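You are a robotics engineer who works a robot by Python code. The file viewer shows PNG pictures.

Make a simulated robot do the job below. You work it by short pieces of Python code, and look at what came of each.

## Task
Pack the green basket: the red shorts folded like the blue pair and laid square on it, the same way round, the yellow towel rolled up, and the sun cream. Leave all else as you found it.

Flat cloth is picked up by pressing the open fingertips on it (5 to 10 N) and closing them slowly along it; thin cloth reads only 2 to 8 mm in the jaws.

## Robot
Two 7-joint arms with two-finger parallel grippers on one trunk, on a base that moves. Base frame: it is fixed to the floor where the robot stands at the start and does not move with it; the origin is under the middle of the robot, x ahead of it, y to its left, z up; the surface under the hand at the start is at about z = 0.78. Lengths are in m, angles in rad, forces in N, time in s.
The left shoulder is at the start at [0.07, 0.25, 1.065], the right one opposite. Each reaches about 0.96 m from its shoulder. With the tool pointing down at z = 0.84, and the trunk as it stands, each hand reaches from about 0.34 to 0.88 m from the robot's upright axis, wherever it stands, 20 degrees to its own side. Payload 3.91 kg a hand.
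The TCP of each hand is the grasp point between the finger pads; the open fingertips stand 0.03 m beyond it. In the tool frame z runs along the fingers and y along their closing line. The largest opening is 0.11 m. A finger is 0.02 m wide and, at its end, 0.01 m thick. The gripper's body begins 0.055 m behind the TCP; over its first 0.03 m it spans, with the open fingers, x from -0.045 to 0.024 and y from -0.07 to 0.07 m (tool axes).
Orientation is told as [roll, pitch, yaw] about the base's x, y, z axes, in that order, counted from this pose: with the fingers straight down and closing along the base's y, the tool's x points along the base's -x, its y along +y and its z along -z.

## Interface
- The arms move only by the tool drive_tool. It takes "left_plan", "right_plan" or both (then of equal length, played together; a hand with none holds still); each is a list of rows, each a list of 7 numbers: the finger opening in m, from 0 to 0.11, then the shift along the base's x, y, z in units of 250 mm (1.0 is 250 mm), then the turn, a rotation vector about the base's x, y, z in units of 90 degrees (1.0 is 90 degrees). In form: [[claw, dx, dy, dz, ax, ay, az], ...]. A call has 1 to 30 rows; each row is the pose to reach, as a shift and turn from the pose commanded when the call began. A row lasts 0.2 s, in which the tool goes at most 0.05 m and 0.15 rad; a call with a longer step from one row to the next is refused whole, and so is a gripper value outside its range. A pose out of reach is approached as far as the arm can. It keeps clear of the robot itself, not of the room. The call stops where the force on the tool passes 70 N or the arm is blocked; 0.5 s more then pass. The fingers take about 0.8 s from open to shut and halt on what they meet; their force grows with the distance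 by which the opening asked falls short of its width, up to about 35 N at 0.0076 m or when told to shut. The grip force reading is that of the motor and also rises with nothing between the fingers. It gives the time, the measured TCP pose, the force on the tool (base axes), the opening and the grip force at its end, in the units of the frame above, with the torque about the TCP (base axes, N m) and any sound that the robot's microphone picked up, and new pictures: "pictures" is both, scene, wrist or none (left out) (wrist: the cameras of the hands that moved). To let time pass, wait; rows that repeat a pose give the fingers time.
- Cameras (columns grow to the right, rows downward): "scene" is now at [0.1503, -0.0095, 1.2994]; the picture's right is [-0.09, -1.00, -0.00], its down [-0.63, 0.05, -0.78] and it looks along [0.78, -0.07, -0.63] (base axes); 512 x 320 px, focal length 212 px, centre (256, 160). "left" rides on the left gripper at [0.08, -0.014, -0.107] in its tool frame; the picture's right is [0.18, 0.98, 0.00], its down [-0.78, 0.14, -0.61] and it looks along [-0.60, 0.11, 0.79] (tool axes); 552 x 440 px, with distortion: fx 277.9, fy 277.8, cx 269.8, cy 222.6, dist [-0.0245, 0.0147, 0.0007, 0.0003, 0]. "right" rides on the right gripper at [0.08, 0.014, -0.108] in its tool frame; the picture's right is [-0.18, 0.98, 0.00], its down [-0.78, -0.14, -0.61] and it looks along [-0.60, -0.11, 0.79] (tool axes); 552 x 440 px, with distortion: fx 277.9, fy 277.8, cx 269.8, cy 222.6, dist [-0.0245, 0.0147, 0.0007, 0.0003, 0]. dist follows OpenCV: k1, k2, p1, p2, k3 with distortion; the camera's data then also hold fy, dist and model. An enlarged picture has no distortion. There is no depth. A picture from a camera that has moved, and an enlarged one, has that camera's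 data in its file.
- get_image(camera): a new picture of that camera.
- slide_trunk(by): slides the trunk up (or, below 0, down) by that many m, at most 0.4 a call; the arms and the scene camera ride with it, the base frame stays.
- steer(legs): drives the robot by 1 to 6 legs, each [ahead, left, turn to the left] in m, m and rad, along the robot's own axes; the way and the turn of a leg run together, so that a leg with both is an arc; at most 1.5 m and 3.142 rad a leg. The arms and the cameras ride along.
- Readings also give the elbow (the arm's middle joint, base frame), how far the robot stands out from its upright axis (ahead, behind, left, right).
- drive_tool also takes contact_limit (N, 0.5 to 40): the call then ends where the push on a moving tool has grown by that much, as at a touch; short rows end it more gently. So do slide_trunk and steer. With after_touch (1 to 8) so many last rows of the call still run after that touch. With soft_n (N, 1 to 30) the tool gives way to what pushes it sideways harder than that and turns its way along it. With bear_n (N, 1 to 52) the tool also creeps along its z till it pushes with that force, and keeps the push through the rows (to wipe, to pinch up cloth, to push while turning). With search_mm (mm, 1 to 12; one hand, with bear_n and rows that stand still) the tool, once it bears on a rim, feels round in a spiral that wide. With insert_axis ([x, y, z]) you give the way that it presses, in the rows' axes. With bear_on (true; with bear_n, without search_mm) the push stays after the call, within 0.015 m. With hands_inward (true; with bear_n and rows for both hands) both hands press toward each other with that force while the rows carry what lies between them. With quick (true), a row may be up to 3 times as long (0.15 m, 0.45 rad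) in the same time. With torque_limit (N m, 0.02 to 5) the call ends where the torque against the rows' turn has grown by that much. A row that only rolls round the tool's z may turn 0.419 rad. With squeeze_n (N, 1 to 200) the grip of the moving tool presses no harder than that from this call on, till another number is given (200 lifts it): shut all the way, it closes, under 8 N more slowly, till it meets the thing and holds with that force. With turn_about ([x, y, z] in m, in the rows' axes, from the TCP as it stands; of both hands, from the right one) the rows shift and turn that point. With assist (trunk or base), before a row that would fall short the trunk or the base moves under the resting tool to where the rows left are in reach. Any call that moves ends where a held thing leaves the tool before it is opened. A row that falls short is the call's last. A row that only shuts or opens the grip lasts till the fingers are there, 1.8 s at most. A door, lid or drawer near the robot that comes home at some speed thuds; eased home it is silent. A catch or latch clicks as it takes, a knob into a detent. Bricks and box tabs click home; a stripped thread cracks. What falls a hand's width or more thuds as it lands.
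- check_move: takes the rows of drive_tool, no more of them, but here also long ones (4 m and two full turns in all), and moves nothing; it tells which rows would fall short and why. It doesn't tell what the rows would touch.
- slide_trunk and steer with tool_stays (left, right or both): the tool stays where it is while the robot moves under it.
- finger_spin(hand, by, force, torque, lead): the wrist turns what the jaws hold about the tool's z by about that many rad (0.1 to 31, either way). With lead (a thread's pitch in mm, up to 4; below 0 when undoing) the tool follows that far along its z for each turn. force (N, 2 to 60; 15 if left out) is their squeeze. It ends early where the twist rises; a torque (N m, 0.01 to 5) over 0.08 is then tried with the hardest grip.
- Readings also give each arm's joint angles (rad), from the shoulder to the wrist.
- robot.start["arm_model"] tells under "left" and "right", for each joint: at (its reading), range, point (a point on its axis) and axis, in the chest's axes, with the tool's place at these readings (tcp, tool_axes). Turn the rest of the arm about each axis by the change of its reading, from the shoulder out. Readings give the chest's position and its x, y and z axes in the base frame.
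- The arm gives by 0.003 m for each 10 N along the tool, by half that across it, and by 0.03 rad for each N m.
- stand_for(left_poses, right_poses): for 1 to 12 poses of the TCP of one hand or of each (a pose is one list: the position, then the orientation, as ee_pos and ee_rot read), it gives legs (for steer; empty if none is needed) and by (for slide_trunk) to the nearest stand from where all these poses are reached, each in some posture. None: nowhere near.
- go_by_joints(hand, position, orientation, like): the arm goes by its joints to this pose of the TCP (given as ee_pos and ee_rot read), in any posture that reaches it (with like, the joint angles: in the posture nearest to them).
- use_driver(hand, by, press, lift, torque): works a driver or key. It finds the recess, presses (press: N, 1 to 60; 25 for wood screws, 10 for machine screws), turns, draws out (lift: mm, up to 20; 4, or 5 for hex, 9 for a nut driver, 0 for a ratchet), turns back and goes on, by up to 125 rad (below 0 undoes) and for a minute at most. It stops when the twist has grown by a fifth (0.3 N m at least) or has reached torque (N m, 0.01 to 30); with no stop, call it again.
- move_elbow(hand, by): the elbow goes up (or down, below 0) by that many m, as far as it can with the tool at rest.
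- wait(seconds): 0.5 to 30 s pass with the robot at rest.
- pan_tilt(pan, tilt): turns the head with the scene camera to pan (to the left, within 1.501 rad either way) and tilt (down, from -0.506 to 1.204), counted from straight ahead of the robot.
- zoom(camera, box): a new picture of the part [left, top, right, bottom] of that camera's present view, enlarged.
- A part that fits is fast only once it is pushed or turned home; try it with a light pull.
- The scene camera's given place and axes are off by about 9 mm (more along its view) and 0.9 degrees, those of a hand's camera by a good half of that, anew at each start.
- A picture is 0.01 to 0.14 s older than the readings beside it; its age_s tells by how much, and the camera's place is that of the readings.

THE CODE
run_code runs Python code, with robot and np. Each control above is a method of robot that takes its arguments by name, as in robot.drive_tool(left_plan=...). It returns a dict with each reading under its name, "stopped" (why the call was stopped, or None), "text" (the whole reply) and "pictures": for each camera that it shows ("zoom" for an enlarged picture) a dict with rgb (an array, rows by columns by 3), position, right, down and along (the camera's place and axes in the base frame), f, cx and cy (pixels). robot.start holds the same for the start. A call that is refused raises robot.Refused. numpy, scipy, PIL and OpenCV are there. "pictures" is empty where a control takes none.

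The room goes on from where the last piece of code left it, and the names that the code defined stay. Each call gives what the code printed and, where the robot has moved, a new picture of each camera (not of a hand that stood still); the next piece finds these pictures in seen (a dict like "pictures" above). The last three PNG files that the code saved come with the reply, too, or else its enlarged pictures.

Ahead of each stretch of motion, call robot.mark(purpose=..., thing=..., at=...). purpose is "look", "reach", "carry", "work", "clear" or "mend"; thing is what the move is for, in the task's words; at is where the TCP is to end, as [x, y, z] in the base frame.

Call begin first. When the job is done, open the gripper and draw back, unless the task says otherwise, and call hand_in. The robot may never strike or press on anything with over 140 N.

Request:
begin()

```text
The code runs in /workdir/runs/start0.
time: 0.0
left_ee_pos: [0.6062, 0.1437, 0.9997]
left_ee_rot: [-0.003, -0.002, -0.005]
left_wrist_force: [0.0, 0.0, 0.0]
left_torque: [0.0, 0.0, 0.0]
left_width: 0.11
left_grasp_force: 0.0
left_joint angles: [1.464, 0.517, -1.084, 1.634, 1.496, -2.004, 1.073]
left_elbow: [0.4259, 0.4321, 1.037]
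right_ee_pos: [0.4441, -0.3722, 1.0353]
right_ee_rot: [0.004, -0.003, -0.003]
right_wrist_force: [0.0, 0.0, 0.0]
right_torque: [0.0, 0.0, 0.0]
right_width: 0.11
right_grasp_force: 0.1
right_joint angles: [1.494, 1.232, -0.998, 2.093, -1.332, 2.007, -2.232]
right_elbow: [0.219, -0.6219, 1.064]
trunk travel left (down, up): [-0.5, 0.44]
robot x, y, heading: [-0.0003, 0.0024, -0.002]
stands out: [0.66, 0.29, 0.52, 0.7]
chest position: [0.004, -0.001, 1.0648]
chest axes: [[1.0, 0.0, -0.0037], [0.0, 1.0, 0.0009], [0.0037, -0.0009, 1.0]]
head pan, tilt: [-0.087, 0.675]
at 0 s; pictures: scene, right, left
```

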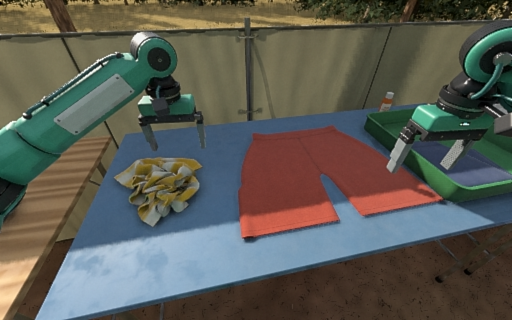

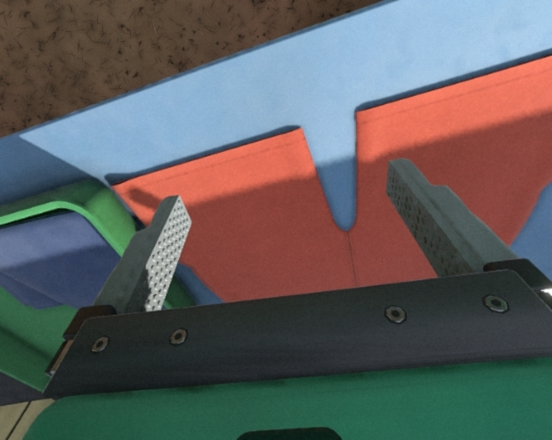

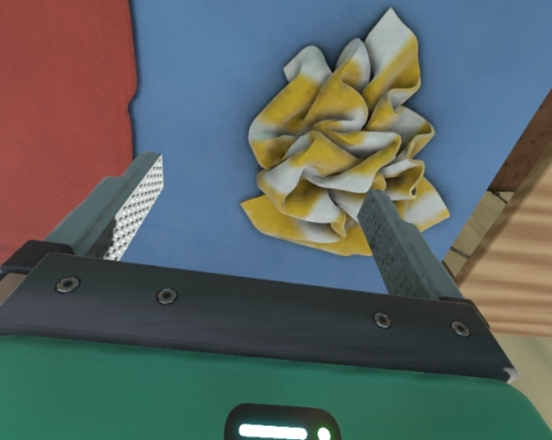

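```python
print(robot.start.keys())
for k,v in robot.start['pictures'].items():
    print(k,{a:(b if a!='rgb' else b.shape) for a,b in v.items()})
print(robot.start['arm_model'])
from PIL import Image
for i,b in enumerate([[352,80,512,210],[220,110,460,260],[100,130,230,240]]):
    r=robot.zoom(camera='scene',box=b)
    print(r['text'])
    p=r['pictures']['zoom']
    print({a:(b if a!='rgb' else b.shape) for a,b in p.items()})
```

```text
dict_keys(['stopped', 'text', 'time', 'left_ee_pos', 'left_ee_rot', 'left_wrist_force', 'left_torque', 'left_width', 'left_grasp_force', 'left_joint angles', 'left_elbow', 'right_ee_pos', 'right_ee_rot', 'right_wrist_force', 'right_torque', 'right_width', 'right_grasp_force', 'right_joint angles', 'right_elbow', 'trunk travel left (down, up)', 'robot x, y, heading', 'stands out', 'chest position', 'chest axes', 'head pan, tilt', 'pictures', 'arm_model'])
scene {'position': array([ 0.1503, -0.0095,  1.2994]), 'right': array([-8.660e-02, -9.962e-01, -6.000e-04]), 'down': array([-0.6254,  0.0548, -0.7784]), 'along': array([ 0.7755, -0.0671, -0.6278]), 'f': 211.6, 'cx': 256.0, 'cy': 160.0, 'age_s': 0.038, 'rgb': (320, 512, 3)}
right {'position': array([ 0.3634, -0.3574,  1.1431]), 'right': array([0.182 , 0.9833, 0.0052]), 'down': array([ 0.774 , -0.1465,  0.616 ]), 'along': array([ 0.6065, -0.1082, -0.7877]), 'f': 277.9, 'cx': 269.8, 'cy': 222.6, 'fy': 277.8, 'dist': array([-0.0245,  0.0147,  0.0007,  0.0003,  0.    ]), 'model': 'radial', 'age_s': 0.038, 'rgb': (440, 552, 3)}
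left {'position': array([0.5252, 0.1295, 1.1075]), 'right': array([-0.1727,  0.9849, -0.0021]), 'down': array([0.7765, 0.1375, 0.615 ]), 'along': array([ 0.6061,  0.1046, -0.7885]), 'f': 277.9, 'cx': 269.8, 'cy': 222.6, 'fy': 277.8, 'dist': array([-0.0245,  0.0147,  0.0007,  0.0003,  0.    ]), 'model': 'radial', 'age_s': 0.024, 'rgb': (440, 552, 3)}
{'left': {'at': [1.46503, 0.51592, -1.0842, 1.6338, 1.4961, -2.00277, 1.07268], 'range': [[-1.15192, 2.96706], [-0.40143, 2.56563], [-2.56563, 2.56563], [0.03491, 2.51327], [-2.86234, 2.86234], [-2.00713, 2.00713], [-3.00197, 3.00197]], 'point': [[0.0661, 0.1754, 0.0004], [0.0661, 0.251, 0.0003], [0.1699, 0.3102, -0.0103], [0.4218, 0.4329, -0.0269], [0.4901, 0.3473, 0.0223], [0.5973, 0.1465, 0.1296], [0.5978, 0.1462, 0.0746]], 'axis': [[0.0, -1.0, 0.0009], [0.102, 0.0009, 0.9948], [-0.8653, -0.4933, 0.0891], [0.1393, -0.4075, -0.9025], [-0.426, 0.7981, -0.4261], [-0.8811, -0.473, -0.0051], [-0.0084, 0.0049, 1.0]], 'slides': [False, False, False, False, False, False, False], 'tcp': [0.5989, 0.1456, -0.0604], 'tool_axes': [[-1.0, 0.0054, -0.0084], [0.0054, 1.0, -0.0048], [0.0084, -0.0049, -1.0]]}, 'right': {'at': [1.49435, 1.2322, -0.99798, 2.09178, -1.33186, 2.00748, -2.23245], 'range': [[-1.15192, 2.96706], [-0.40143, 2.56563], [-2.56563, 2.56563], [0.03491, 2.51327], [-2.86234, 2.86234], [-2.00713, 2.00713], [-3.00197, 3.00197]], 'point': [[0.0661, -0.1734, 0.0007], [0.0661, -0.249, 0.0008], [0.1058, -0.3622, -0.002], [0.2152, -0.6207, 0.0011], [0.2949, -0.55, 0.0565], [0.4345, -0.3709, 0.1647], [0.4351, -0.3707, 0.1097]], 'axis': [[0.0, -1.0, 0.0009], [-0.0727, -0.0009, -0.9974], [0.3313, -0.9432, -0.0233], [-0.4488, -0.1792, 0.8755], [0.5549, 0.712, 0.4302], [-0.7868, 0.6172, -0.0066], [0.0102, 0.0022, -0.9999]], 'slides':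 [False, False, False, False, False, False, False], 'tcp': [0.4364, -0.3704, -0.0253], 'tool_axes': [[-0.9999, 0.0035, -0.0101], [0.0035, 1.0, 0.0023], [0.0102, 0.0022, -0.9999]]}}
2.46 times; it has an f, cx and cy of its own
{'position': array([ 0.1503, -0.0095,  1.2994]), 'right': array([-8.660e-02, -9.962e-01, -6.000e-04]), 'down': array([-0.6254,  0.0548, -0.7784]), 'along': array([ 0.7755, -0.0671, -0.6278]), 'f': 520.9, 'cx': -118.2, 'cy': 196.9, 'age_s': 0.038, 'rgb': (320, 512, 3)}
2.13 times; it has an f, cx and cy of its own
{'position': array([ 0.1503, -0.0095,  1.2994]), 'right': array([-8.660e-02, -9.962e-01, -6.000e-04]), 'down': array([-0.6254,  0.0548, -0.7784]), 'along': array([ 0.7755, -0.0671, -0.6278]), 'f': 451.5, 'cx': 76.8, 'cy': 106.7, 'age_s': 0.038, 'rgb': (320, 512, 3)}
2.91 times; it has an f, cx and cy of its own
{'position': array([ 0.1503, -0.0095,  1.2994]), 'right': array([-8.660e-02, -9.962e-01, -6.000e-04]), 'down': array([-0.6254,  0.0548, -0.7784]), 'along': array([ 0.7755, -0.0671, -0.6278]), 'f': 615.7, 'cx': 520.7, 'cy': 87.3, 'age_s': 0.038, 'rgb': (320, 512, 3)}
at 0 s; pictures: 002_zoom.png, 003_zoom.png, 004_zoom.png
```

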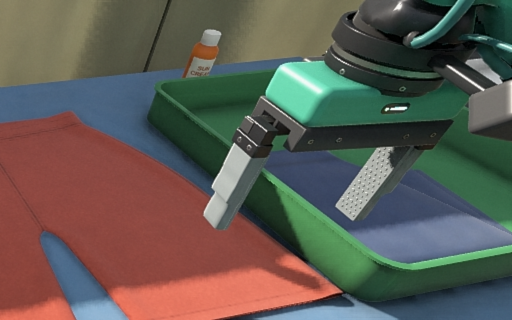

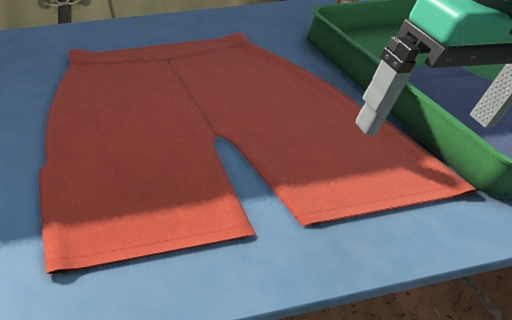

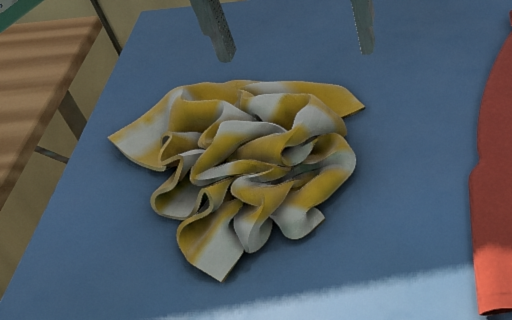

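```python
import cv2, json
from PIL import Image, ImageDraw
from scipy.spatial.transform import Rotation as R
np.set_printoptions(precision=4,suppress=True)
def ray(p,u,v):
    x=(u-p['cx'])/p['f']; y=(v-p['cy'])/p.get('fy',p['f'])
    if 'dist' in p:
        K=np.array([[p['f'],0,p['cx']],[0,p['fy'],p['cy']],[0,0,1]])
        x,y=cv2.undistortPoints(np.array([[[u,v]]],float),K,np.array(p['dist']))[0,0]
    d=p['right']*x+p['down']*y+p['along']
    return d/np.linalg.norm(d)
def onz(p,u,v,z=0.78):
    d=ray(p,u,v); return p['position']+d*(z-p['position'][2])/d[2]
def proj(p,P):
    P=np.atleast_2d(np.array(P,float))-p['position']
    Rm=np.linalg.inv(np.array([p['right'],p['down'],p['along']]).T)
    c=P@Rm.T
    x=c[:,0]/c[:,2]; y=c[:,1]/c[:,2]
    if 'dist' in p:
        k1,k2,p1,p2,k3=p['dist']; r2=x*x+y*y
        g=1+k1*r2+k2*r2*r2
        x,y=x*g+2*p1*x*y+p2*(r2+2*x*x), y*g+p1*(r2+2*y*y)+2*p2*x*y
    u=p['cx']+p['f']*x; v=p['cy']+p.get('fy',p['f'])*y
    u[c[:,2]<=0]=-1e4
    return np.stack([u,v],1)
def tri(obs):
    A=np.zeros((3,3));b=np.zeros(3)
    for p,u,v in obs:
        d=ray(p,u,v);M=np.eye(3)-np.outer(d,d);A+=M;b+=M@p['position']
    X=np.linalg.solve(A,b)
    return X,[np.linalg.norm(np.cross(X-p['position'],ray(p,u,v))) for p,u,v in obs]
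def ortho(ps,x0,x1,y0,y1,z=0.78,s=1500,name=None,grid=0.05):
    # picture: up=+x, left=+y
    if isinstance(ps,dict): ps=[ps]
    H=int((x1-x0)*s);W=int((y1-y0)*s)
    X,Y=np.meshgrid(x1-np.arange(H)/s,y1-np.arange(W)/s,indexing='ij')
    P=np.stack([X.ravel(),Y.ravel(),np.full(X.size,z)],1)
    out=np.zeros((H,W,3),np.uint8)
    for p in ps:
        uv=proj(p,P).astype(np.float32).reshape(H,W,2)
        im=cv2.remap(p['rgb'],uv[...,0],uv[...,1],cv2.INTER_CUBIC)
        h,w=p['rgb'].shape[:2]
        m=(uv[...,0]>=1)&(uv[...,0]<w-2)&(uv[...,1]>=1)&(uv[...,1]<h-2)
        out[m]=im[m]
    raw=out.copy()
    if name:
        I=Image.fromarray(out);D=ImageDraw.Draw(I,'RGBA')
        if grid:
          for x in np.arange(np.ceil(x0/grid)*grid,x1,grid):
            D.line([(0,(x1-x)*s),(W,(x1-x)*s)],fill=(255,255,255,55));D.text((2,(x1-x)*s),'%.2f'%x,fill=(255,255,0))
          for y in np.arange(np.ceil(y0/grid)*grid,y1,grid):
            D.line([((y1-y)*s,0),((y1-y)*s,H)],fill=(255,255,255,55));D.text(((y1-y)*s,2),'%.2f'%y,fill=(255,255,0))
        I.save(name)
    return raw
def zm(cam,box): return robot.zoom(camera=cam,box=[int(b) for b in box])['pictures']['zoom']
def save(p,name,k=2):
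    a=p['rgb'] if isinstance(p,dict) else p
    Image.fromarray(a).resize((int(a.shape[1]*k),int(a.shape[0]*k)),Image.BICUBIC).save(name)
def tiles(cam='scene',box=(0,0,512,320),w=128,h=80):
    out=[]
    W,H=(512,320) if cam=='scene' else (552,440)
    for y in range(box[1],box[3],h-4):
        for x in range(box[0],box[2],w-4):
            xx=min(x,W-w);yy=min(y,H-h)
            out.append(zm(cam,[xx,yy,xx+w,yy+h]))
    return out
S0=robot.start['pictures']
T0=tiles(box=(60,90,512,300))
ortho(T0,0.25,1.1,-0.9,0.55,s=900,name='o0.png')
robot.mark(purpose='look',thing='green basket',at=[0.4441,-0.3722,1.0353])
r=robot.pan_tilt(pan=-0.75,tilt=0.7)
S1=r['pictures']['scene']
save(S1,'s1.png')
```

```text
at 1 s; pictures: scene, o0.png, s1.png
```

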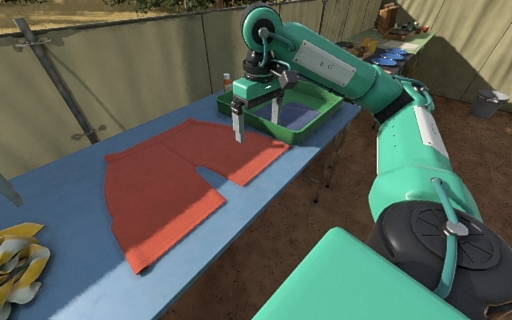

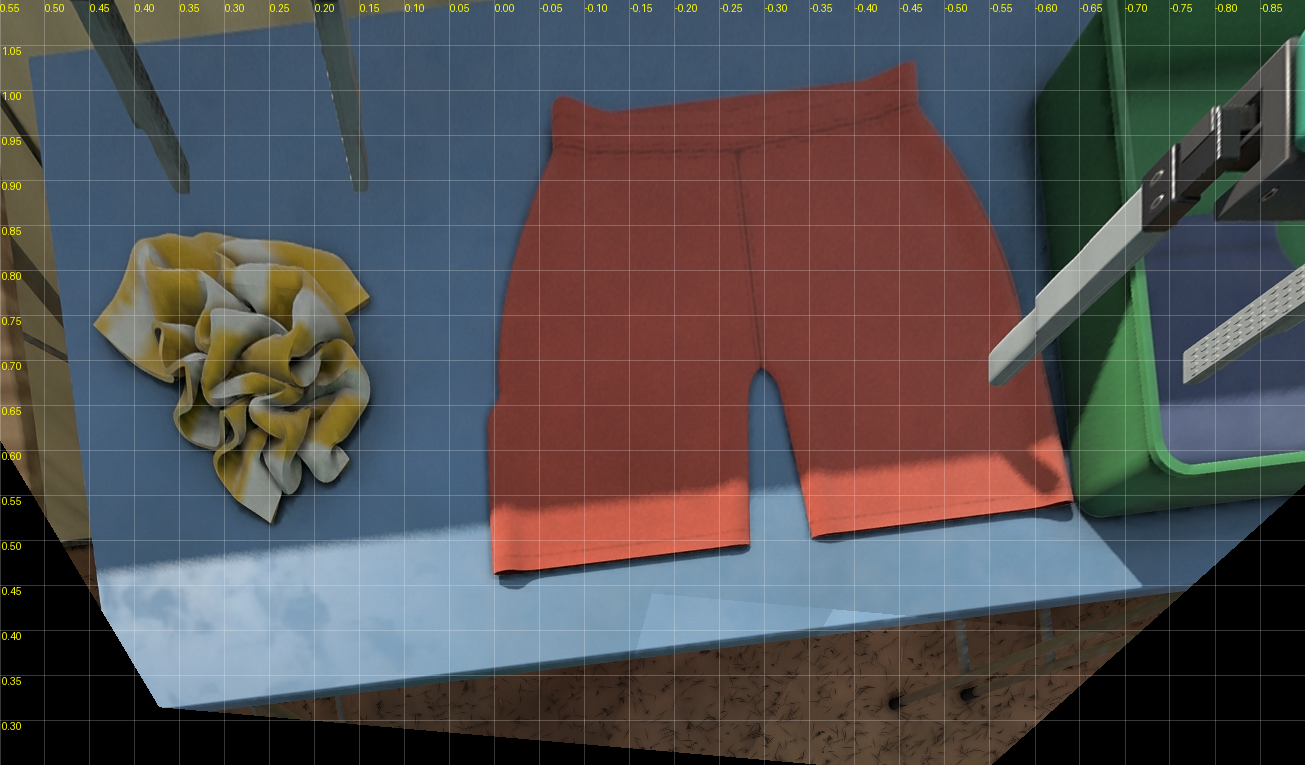

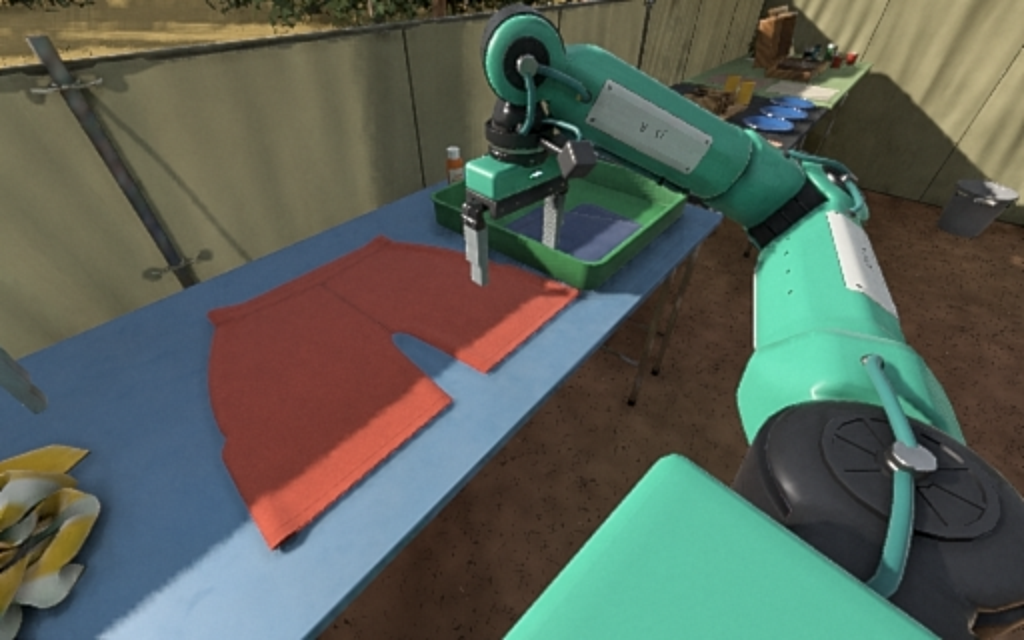

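```python
z=zm('scene',[205,65,355,158]);save(z,'a.png',2)
z=zm('scene',[255,90,335,140]);save(z,'b.png',2)
T1=tiles(box=(100,60,380,290),w=88,h=55)
ortho(T1,0.35,1.35,-1.45,-0.3,s=900,name='o1.png')
```

```text
at 1 s; pictures: a.png, b.png, o1.png
```

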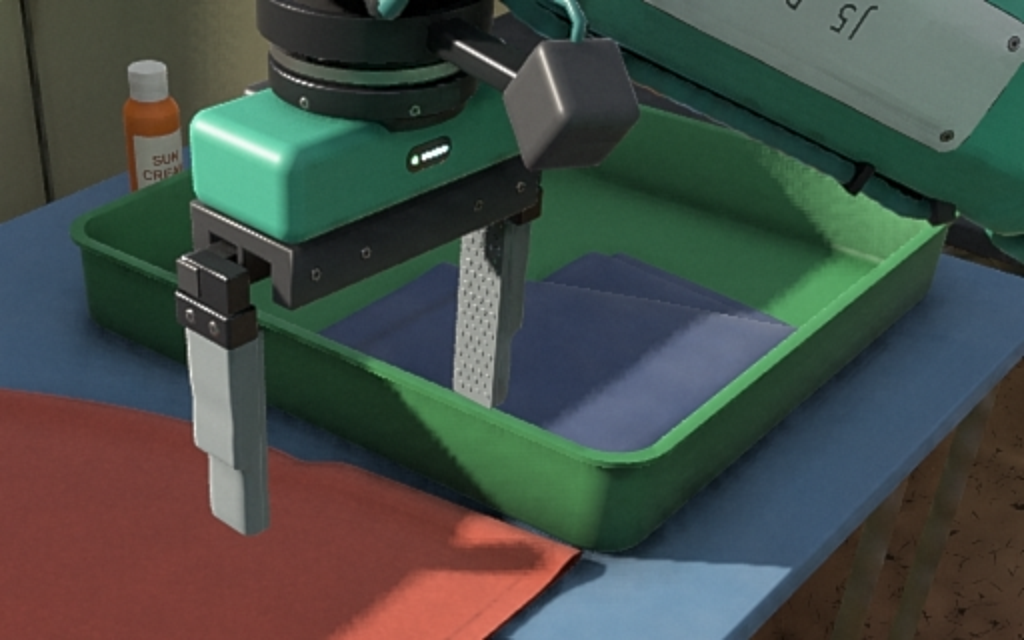

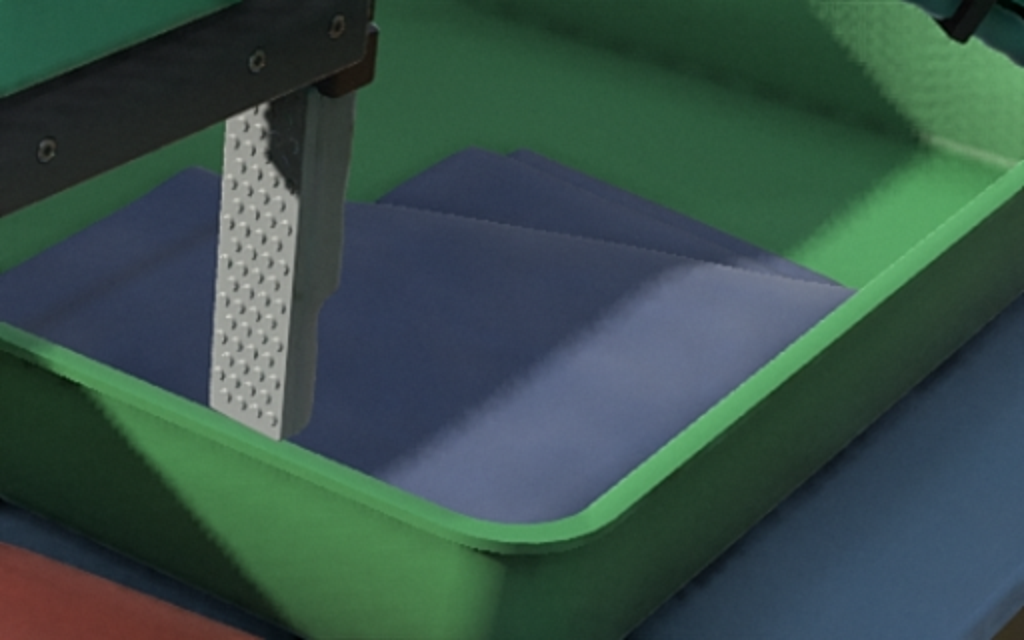

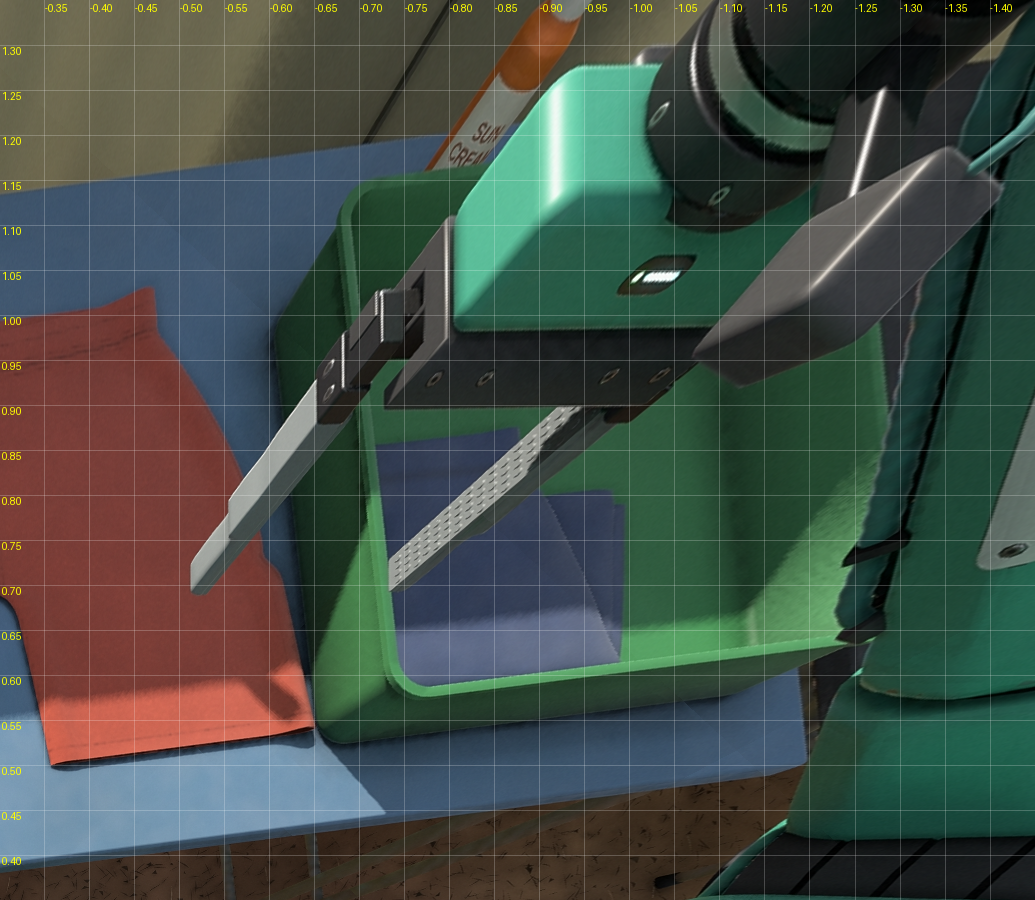

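```python
robot.mark(purpose='look',thing='room for the base',at=[0.4441,-0.3722,1.0353])
r=robot.pan_tilt(pan=-0.2,tilt=1.2)
S2=r['pictures']['scene']
save(S2,'s2.png')
print(r['text'])
print({a:b for a,b in S2.items() if a!='rgb'})
```

```text
time: 2.8
left_ee_pos: [0.6064, 0.1439, 0.9999]
left_ee_rot: [-0.001, 0.0, -0.005]
left_wrist_force: [-0.6, 0.1, -0.2]
left_torque: [-0.01, -0.08, 0.0]
left_width: 0.11
left_grasp_force: 0.1
left_joint angles: [1.466, 0.515, -1.084, 1.632, 1.496, -2.004, 1.072]
left_elbow: [0.4259, 0.4321, 1.037]
right_ee_pos: [0.4443, -0.3721, 1.0351]
right_ee_rot: [0.005, -0.002, -0.003]
right_wrist_force: [0.2, -0.1, 0.0]
right_torque: [0.01, 0.02, -0.01]
right_width: 0.11
right_grasp_force: 0.0
right_joint angles: [1.494, 1.232, -0.998, 2.091, -1.332, 2.007, -2.232]
right_elbow: [0.219, -0.6219, 1.064]
trunk travel left (down, up): [-0.5, 0.44]
robot x, y, heading: [-0.0003, 0.0024, -0.002]
stands out: [0.66, 0.29, 0.52, 0.7]
chest position: [0.004, -0.001, 1.0648]
chest axes: [[1.0, 0.0, -0.0037], [0.0, 1.0, 0.0009], [0.0037, -0.0009, 1.0]]
head pan, tilt: [-0.202, 1.201]
{'position': array([ 0.1139, -0.0133,  1.2575]), 'right': array([-0.2005, -0.9797, -0.0002]), 'down': array([-0.9147,  0.1872, -0.3582]), 'along': array([ 0.351 , -0.0717, -0.9336]), 'f': 211.6, 'cx': 256.0, 'cy': 160.0, 'age_s': 0.027}
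at 3 s; pictures: scene, s2.png
```

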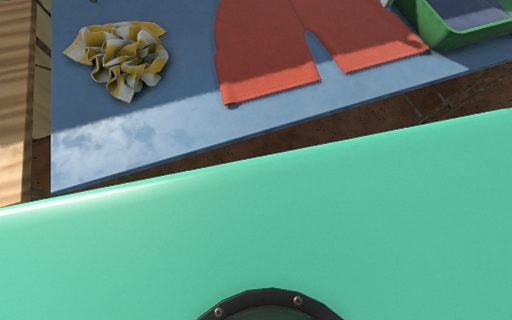

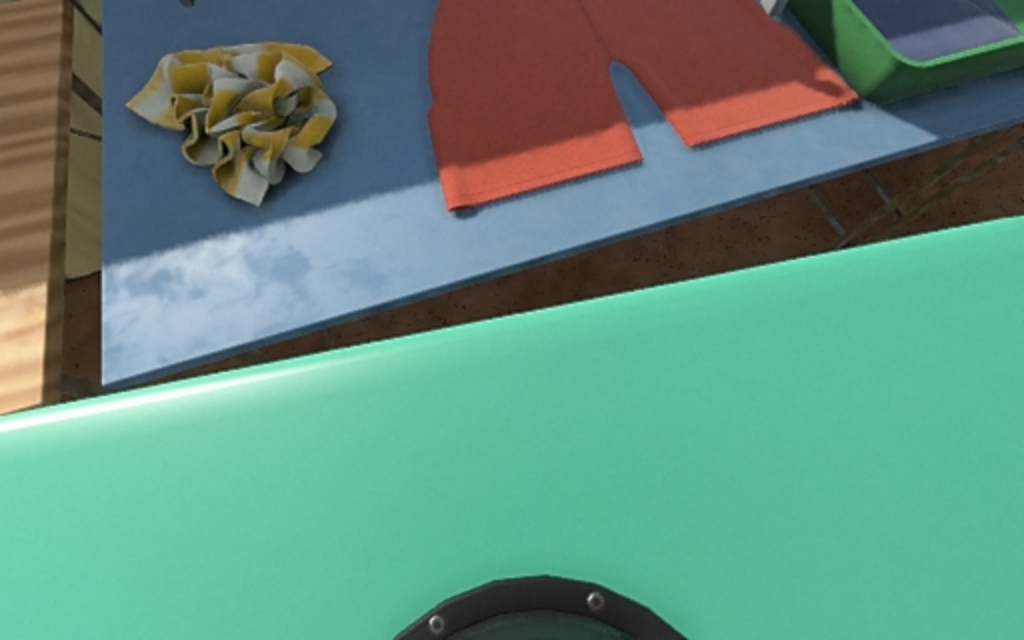

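```python
z=zm('right',[0,160,220,335]);save(z,'a.png',2)
z2=zm('left',[220,0,480,270]);save(z2,'b.png',2)
TH=0.117
U=np.array([np.cos(TH),np.sin(TH),0]);V=np.array([-np.sin(TH),np.cos(TH),0]);Z=np.array([0,0,1.])
def W(u,v,z): return U*u+V*v+Z*z
def Tb(P): P=np.array(P,float); return np.array([P@U,P@V,P[2]])
def orthoT(ps,u0,u1,v0,v1,z=0.78,s=1500,name=None,grid=0.05,gain=1.0,pts=None):
    if isinstance(ps,dict): ps=[ps]
    Rz=R.from_euler('z',-TH).as_matrix()
    q=[]
    for p in ps:
        d=dict(p)
        for k in ('position','right','down','along'): d[k]=Rz@np.array(p[k])
        if gain!=1: d['rgb']=np.clip(p['rgb']*float(gain),0,255).astype(np.uint8)
        q.append(d)
    out=ortho(q,u0,u1,v0,v1,z,s,name,grid)
    if pts is not None and name:
        I=Image.open(name);D=ImageDraw.Draw(I)
        for a in pts:
            x=(v1-a[1])*s;y=(u1-a[0])*s;D.ellipse([x-4,y-4,x+4,y+4],outline=(0,255,255))
        I.save(name)
    return out
orthoT(T0,0.3,1.15,-0.8,0.45,s=1000,name='c.png',gain=1.3)
AM=robot.start['arm_model']
def fk(h,q,full=False):
    m=AM[h];Rm=np.eye(3);t=np.zeros(3);pts=[];ax=[]
    for i in range(7):
        a=np.array(m['axis'][i]);a=a/np.linalg.norm(a);p=np.array(m['point'][i])
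        pts.append(Rm@p+t);ax.append(Rm@a)
        Ri=R.from_rotvec(a*(q[i]-m['at'][i])).as_matrix()
        t=t+Rm@(p-Ri@p);Rm=Rm@Ri
    P=Rm@np.array(m['tcp'])+t;A=Rm@np.array(m['tool_axes']).T
    return (P,A,np.array(pts),np.array(ax)) if full else (P,A)
for h in('left','right'):
    P,A,pts,ax=fk(h,robot.start[h+'_joint angles'],True);print(P,A,np.linalg.norm(np.diff(pts,axis=0),axis=1))
    P,A,pts,ax=fk(h,np.zeros(7),True);print(P,A,pts,ax)
```

```text
[ 0.5988  0.1464 -0.0609] [[-1.      0.0041  0.0071]
 [ 0.0041  1.     -0.0038]
 [-0.007  -0.0037 -1.    ]] [0.0756 0.12   0.2807 0.1201 0.2516 0.055 ]
[ 0.0698  0.2502 -0.9596] [[-1.     -0.      0.0038]
 [ 0.      1.     -0.001 ]
 [-0.0038 -0.0009 -1.    ]] [[ 0.0661  0.1754  0.0004]
 [ 0.0661  0.251   0.0003]
 [ 0.0666  0.2509 -0.1196]
 [ 0.0876  0.2506 -0.3995]
 [ 0.0681  0.2505 -0.518 ]
 [ 0.0691  0.2503 -0.7696]
 [ 0.0693  0.2502 -0.8246]] [[ 0.     -1.      0.0009]
 [ 1.      0.      0.0036]
 [-0.0037  0.0009  1.    ]
 [-0.0001 -1.      0.0009]
 [-0.0037  0.0009  1.    ]
 [-0.0001 -1.      0.001 ]
 [-0.0038  0.001   1.    ]]
[ 0.4362 -0.37   -0.0255] [[-0.9999  0.0027  0.0104]
 [ 0.0027  1.      0.002 ]
 [-0.0103  0.0021 -0.9999]] [0.0756 0.12   0.2807 0.1201 0.2515 0.055 ]
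[ 0.0695 -0.2499 -0.9592] [[-1.      0.0001  0.0038]
 [ 0.      1.     -0.0009]
 [-0.0037 -0.0008 -0.9999]] [[ 0.0661 -0.1734  0.0007]
 [ 0.0661 -0.249   0.0008]
 [ 0.0666 -0.2492 -0.1192]
 [ 0.0876 -0.2494 -0.3991]
 [ 0.068  -0.2495 -0.5176]
 [ 0.069  -0.2498 -0.7692]
 [ 0.0691 -0.2498 -0.8242]] [[ 0.     -1.      0.0009]
 [-1.     -0.     -0.0037]
 [ 0.0037 -0.0009 -1.    ]
 [ 0.     -1.      0.0009]
 [ 0.0037 -0.0009 -1.    ]
 [-0.0001 -1.      0.0009]
 [ 0.0038 -0.0009 -1.    ]]
at 3 s; pictures: a.png, b.png, c.png
```

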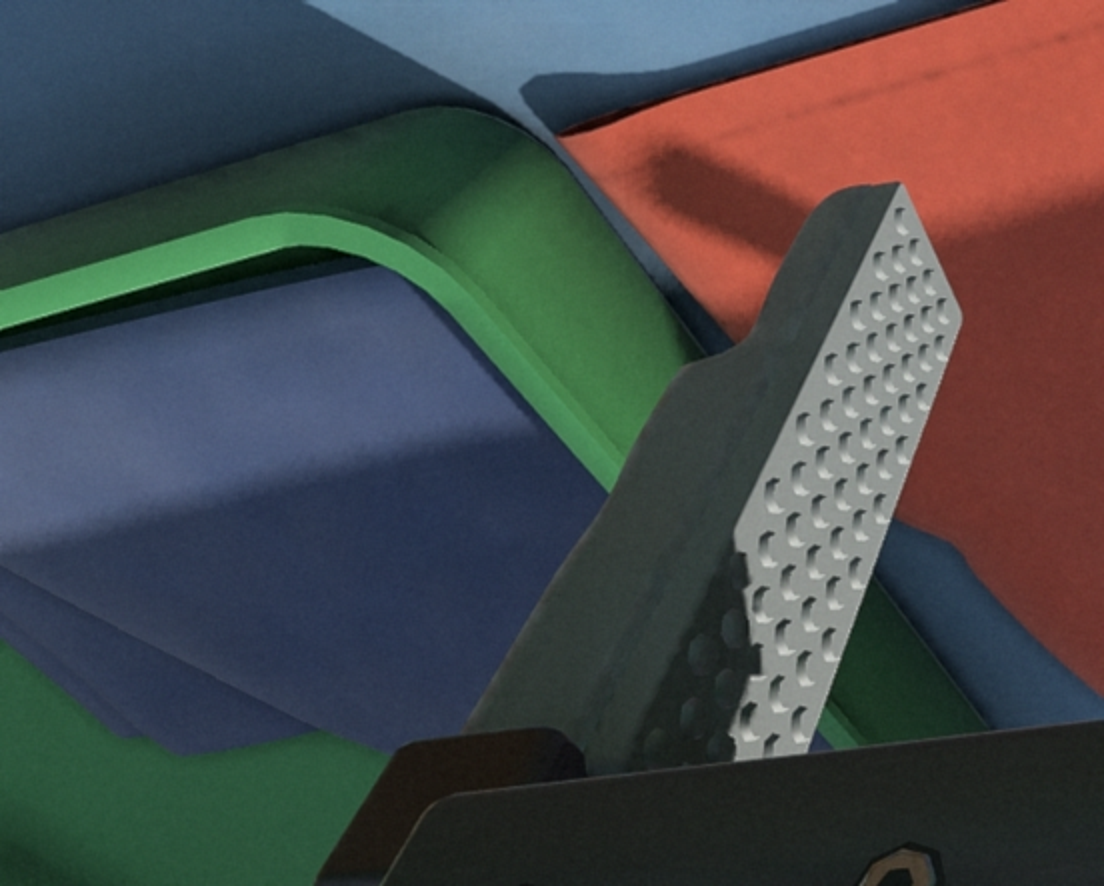

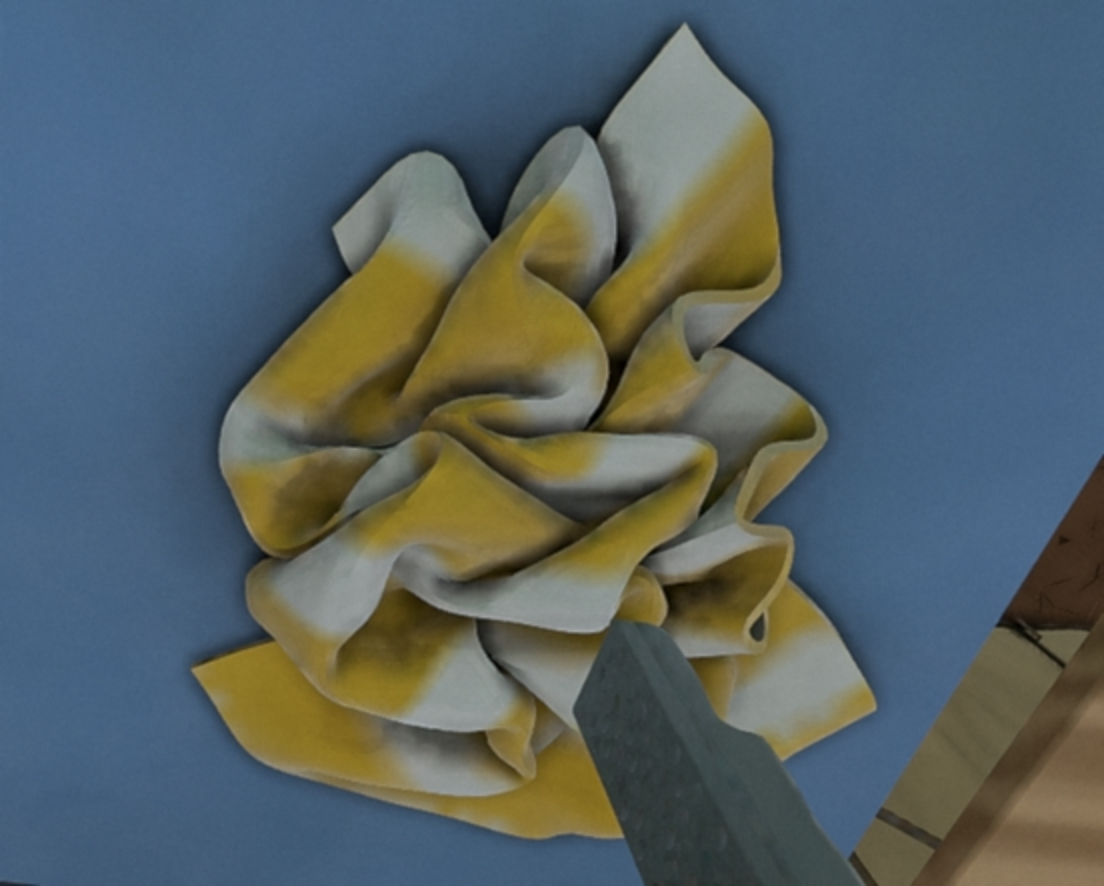

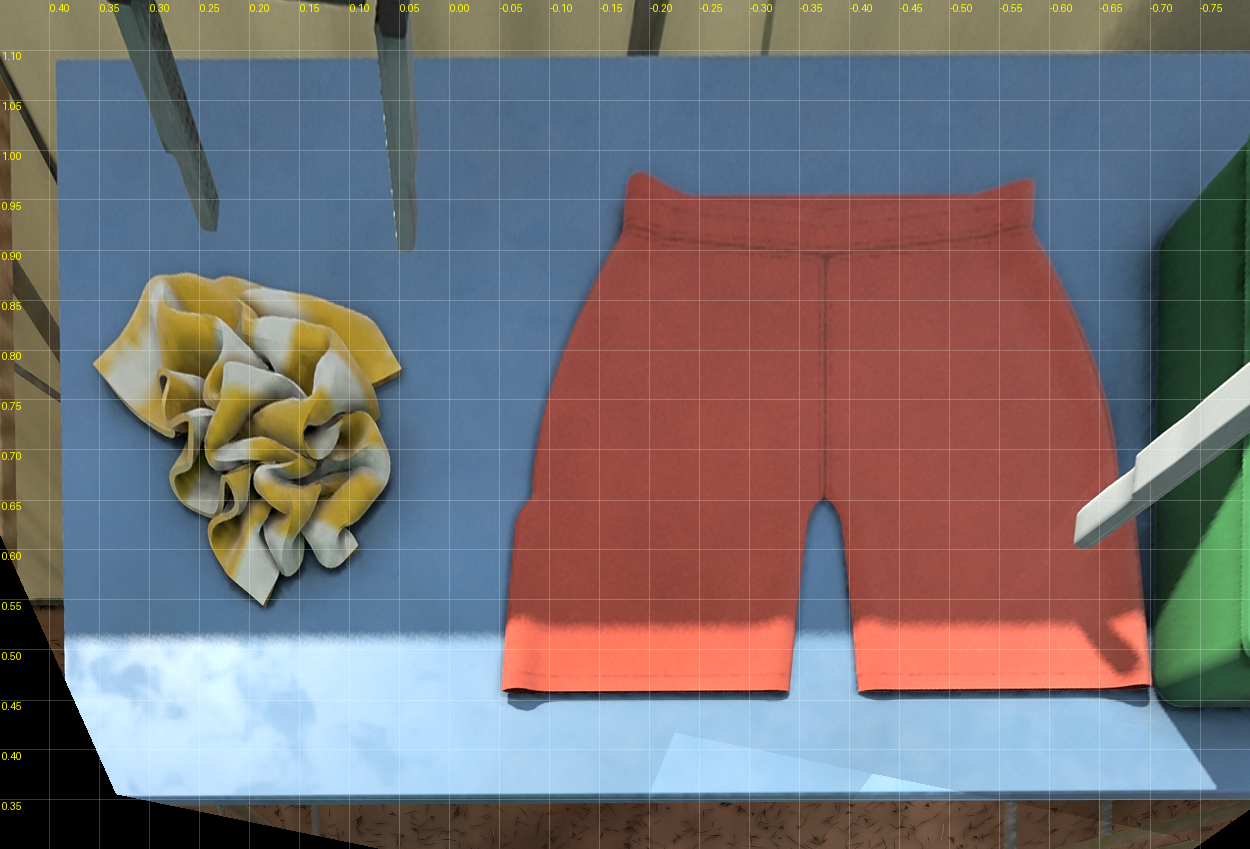

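```python
for u,v in [(655/2,372/2),(632/2,402/2)]:
    print('foot',Tb(onz(S1,u,v,0.0)))
print('table right corner',Tb(onz(S1,721/2,214/2)))
orthoT([S0['right']],0.3,0.8,-1.15,-0.1,s=1000,name='a.png')
orthoT([S0['left']],0.45,1.0,-0.3,0.45,s=1200,name='b.png',gain=1.3)
a=np.clip(S0['scene']['rgb'][220:320,20:300]*2.0,0,255).astype(np.uint8)
b=np.clip(S1['rgb'][110:210,150:430]*2.0,0,255).astype(np.uint8)
save(np.vstack([a,b]),'c.png',4)
```

```text
foot [ 0.437  -1.3794  0.    ]
foot [ 0.4342 -1.1763  0.    ]
table right corner [ 0.3668 -1.2471  0.78  ]
at 3 s; pictures: a.png, b.png, c.png
```

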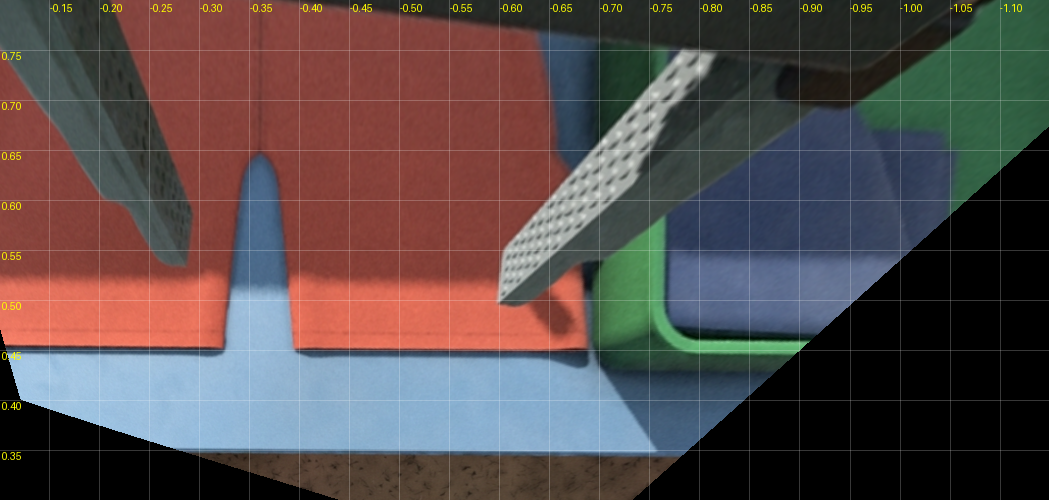

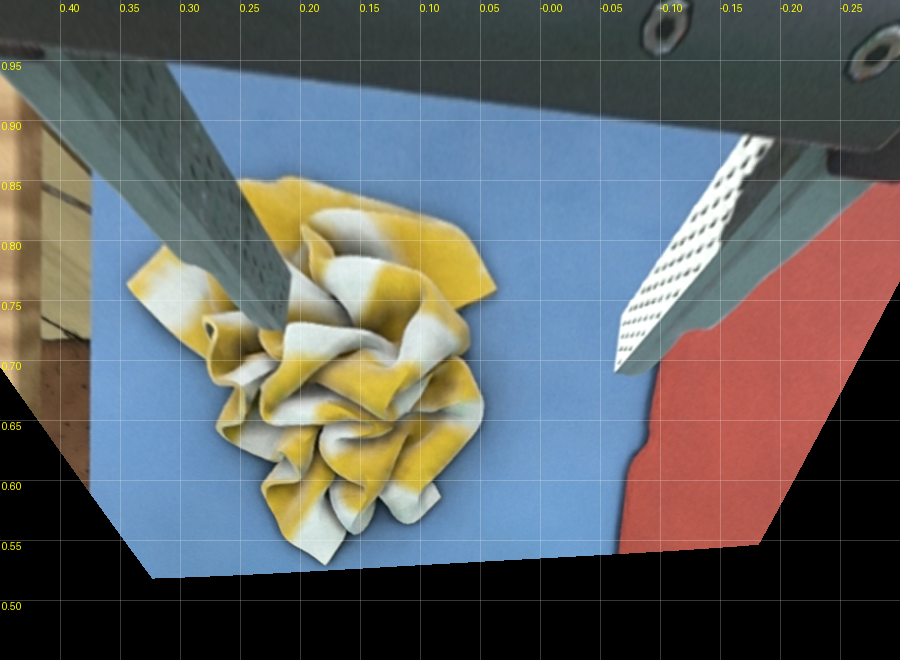

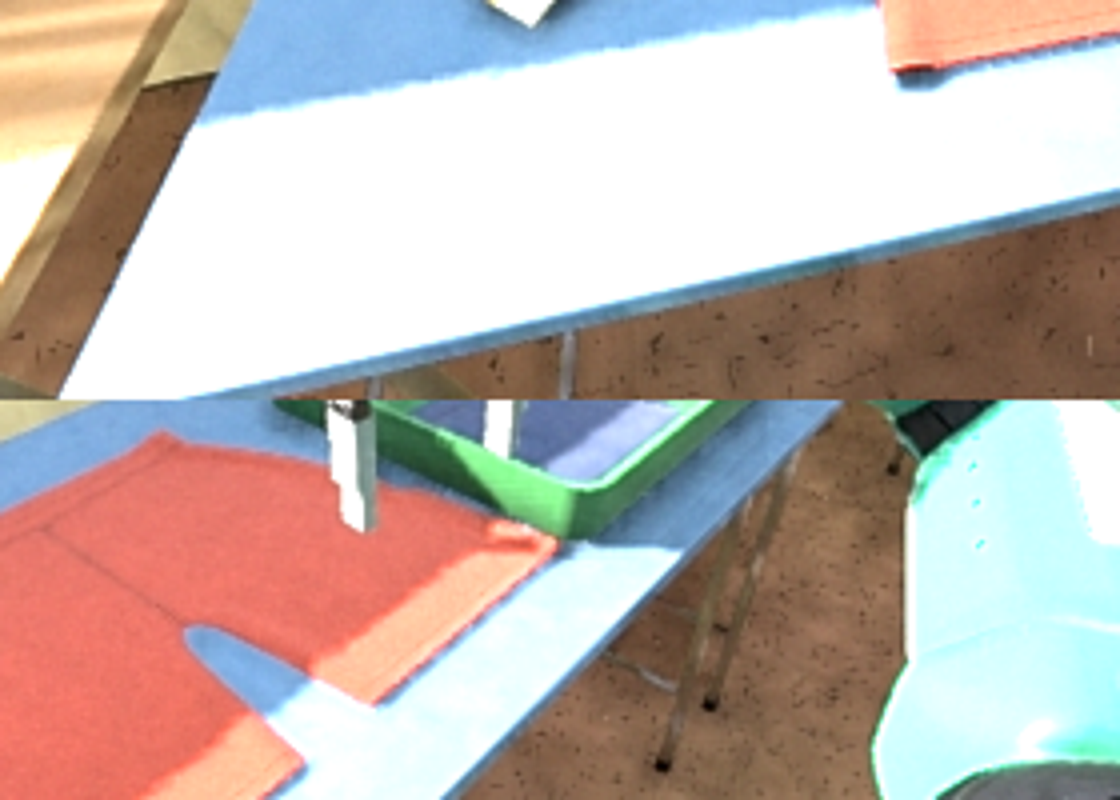

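```python
R0=np.diag([-1.,1,-1])
def rotm(e): return R.from_euler('xyz',e).as_matrix()@R0
ST=robot.wait if False else None
last=r
def tips(st,h):
    P=np.array(st[h+'_ee_pos']);A=rotm(st[h+'_ee_rot']);w=st[h+'_width']/2
    return np.array([P+A@np.array([x,s*(w+t),0.03]) for s in(1,-1) for t in (0,0.01) for x in(0.01,-0.01)])
def over(p,P,k=2,col=(255,0,255)):
    I=Image.fromarray(p['rgb']).resize((p['rgb'].shape[1]*k,p['rgb'].shape[0]*k),Image.BICUBIC);D=ImageDraw.Draw(I)
    for u,v in proj(p,P):
        u=(u+.5)*k;v=(v+.5)*k;D.ellipse([u-3,v-3,u+3,v+3],outline=col)
    return I
ims=[]
for h in('left','right'):
    row=[]
    for j in (0,4):
        c=proj(robot.get_image(camera=h)['pictures'][h],tips(last,h)[j:j+4]).mean(0)
        z=zm(h,[c[0]-46,c[1]-36,c[0]+46,c[1]+37])
        row.append(np.array(over(z,tips(last,h),1)))
        print(h,j,proj(z,tips(last,h)[j:j+4]).round(0).tolist(),z['f'])
    ims.append(np.hstack(row))
Image.fromarray(np.vstack(ims)).save('a.png')
ims=[]
for h in('left','right'):
    row=[]
    for j in (0,4):
        P=tips(robot.start,h)[j:j+4]
        best=min(T0,key=lambda p:np.linalg.norm(proj(p,P).mean(0)-[256,160]))
        row.append(np.array(over(best,P,1)))
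        print(h,j,proj(best,P).round(0).tolist(),best['f'])
    ims.append(np.hstack(row))
Image.fromarray(np.vstack(ims)).save('b.png')
```

```text
left 0 [[266.0, 134.0], [190.0, 298.0], [363.0, 150.0], [281.0, 312.0]] 1652.3
left 4 [[330.0, 136.0], [337.0, 327.0], [215.0, 118.0], [231.0, 311.0]] 1644.8
right 0 [[224.0, 138.0], [217.0, 329.0], [339.0, 119.0], [323.0, 313.0]] 1647.8
right 4 [[288.0, 133.0], [363.0, 297.0], [190.0, 149.0], [273.0, 311.0]] 1649.3
left 0 [[398.0, 263.0], [406.0, 244.0], [382.0, 264.0], [391.0, 245.0]] 846.5
left 4 [[77.0, 254.0], [80.0, 236.0], [92.0, 253.0], [95.0, 235.0]] 846.5
right 0 [[353.0, 44.0], [330.0, 18.0], [334.0, 45.0], [312.0, 19.0]] 846.5
right 4 [[254.0, 32.0], [224.0, 7.0], [272.0, 31.0], [242.0, 6.0]] 846.5
at 3 s; pictures: a.png, b.png
```

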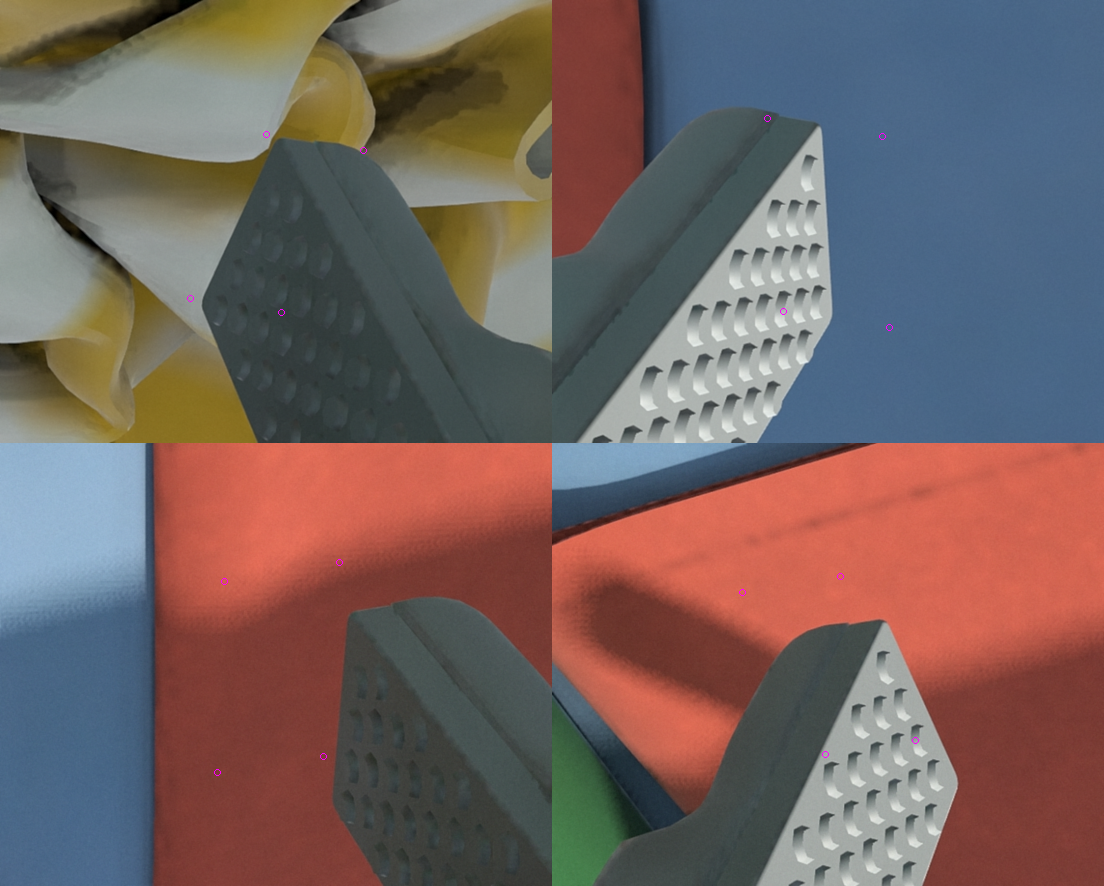

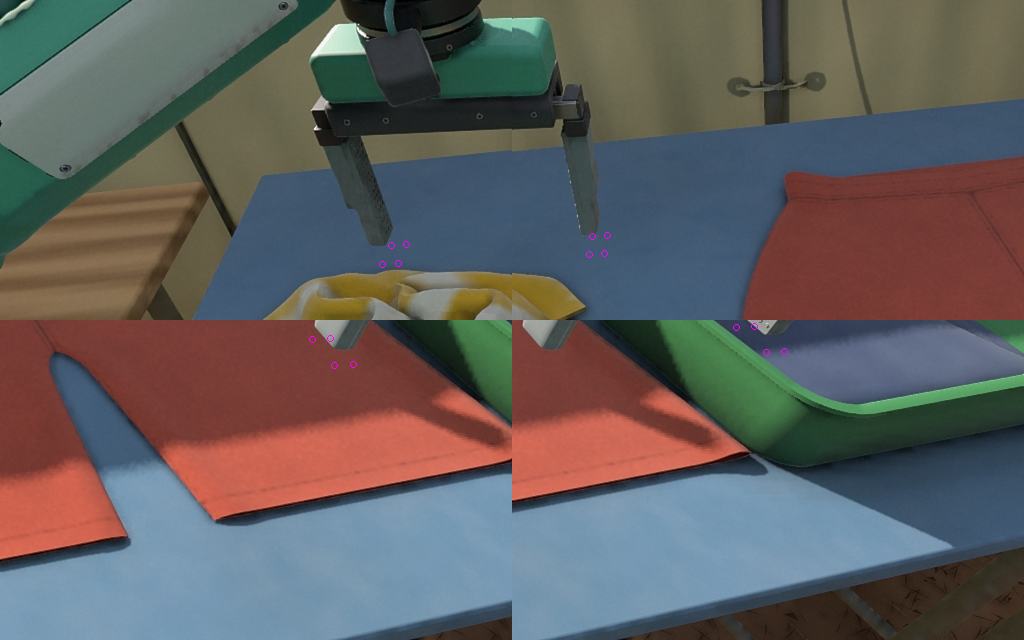

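```python
from scipy.optimize import least_squares
def corr(p,e):
    B=np.array([p['right'],p['down'],p['along']]).T
    B2=B@R.from_rotvec(e[:3]).as_matrix()
    d=dict(p);d['right'],d['down'],d['along']=B2[:,0],B2[:,1],B2[:,2];d['position']=p['position']+B@e[3:6]
    return d
def camdir(p,P):
    B=np.array([p['right'],p['down'],p['along']]).T
    d=np.linalg.solve(B,np.array(P)-p['position']);return d/np.linalg.norm(d)
def pixdir(f,cx,cy,u,v):
    d=np.array([(u-cx)/f,(v-cy)/f,1]);return d/np.linalg.norm(d)
OBS=[] # cam name, pose dict, direction in camera axes, point id, sigma
def add_o(c,p,pid,u,v,sig=0.002): OBS.append((c,p,camdir(p,W(u,v,0.78)),pid,sig))
for pid,u,v in [('cr',.651,-.375),('hli',.458,-.340),('hri',.459,-.410),('hro',.463,-.701),('A',.786,.355),('B',.781,.049),('C',.545,.186),('D',.604,.093),('hlo',.459,-.053),('tnl',.356,.333)]: add_o('scene',S0['scene'],pid,u,v)
for pid,u,v in [('cr',.647,-.360),('hli',.452,-.324),('hri',.451,-.396),('hro',.450,-.688)]: add_o('right',S0['right'],pid,u,v,0.003)
for pid,u,v in [('A',.762,.344),('B',.758,.037),('C',.530,.179),('D',.587,.083)]: add_o('left',S0['left'],pid,u,v,0.003)
T2=tiles(box=(40,0,460,200))
orthoT(T2,0.3,1.0,-0.8,0.45,s=1000,name='a.png',gain=1.3)
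orthoT(T1,0.3,1.15,-1.3,0.0,s=1000,name='b.png',gain=1.3)
FT=[]
for h,j,obs in [('left',0,[(279,139),(202,303)]),('left',4,[(269,124),(280,315)]),('right',0,[(349,170),(333,358)]),('right',4,[(333,177),(406,340)])]:
    p=robot.get_image(camera=h)['pictures'][h]
    c=proj(p,tips(last,h)[j:j+4]).mean(0)
    z=zm(h,[c[0]-46,c[1]-36,c[0]+46,c[1]+37])
    for k,(u,v) in enumerate(obs):
        FT.append((h,z,pixdir(z['f'],z['cx'],z['cy'],u,v),h,last,(0.01,-0.01)[k],1 if j==0 else -1,0.001))
for h,j,obs in [('left',0,[(387,244)]),('left',4,[(71,235)]),('right',0,[(352,28)]),('right',4,[(254,15)])]:
    P=tips(robot.start,h)[j:j+4]
    z=min(T0,key=lambda p:np.linalg.norm(proj(p,P).mean(0)-[256,160]))
    FT.append(('scene',z,pixdir(z['f'],z['cx'],z['cy'],*obs[0]),h,robot.start,0.01,1 if j==0 else -1,0.006))
```

```text
at 3 s; pictures: a.png, b.png
```

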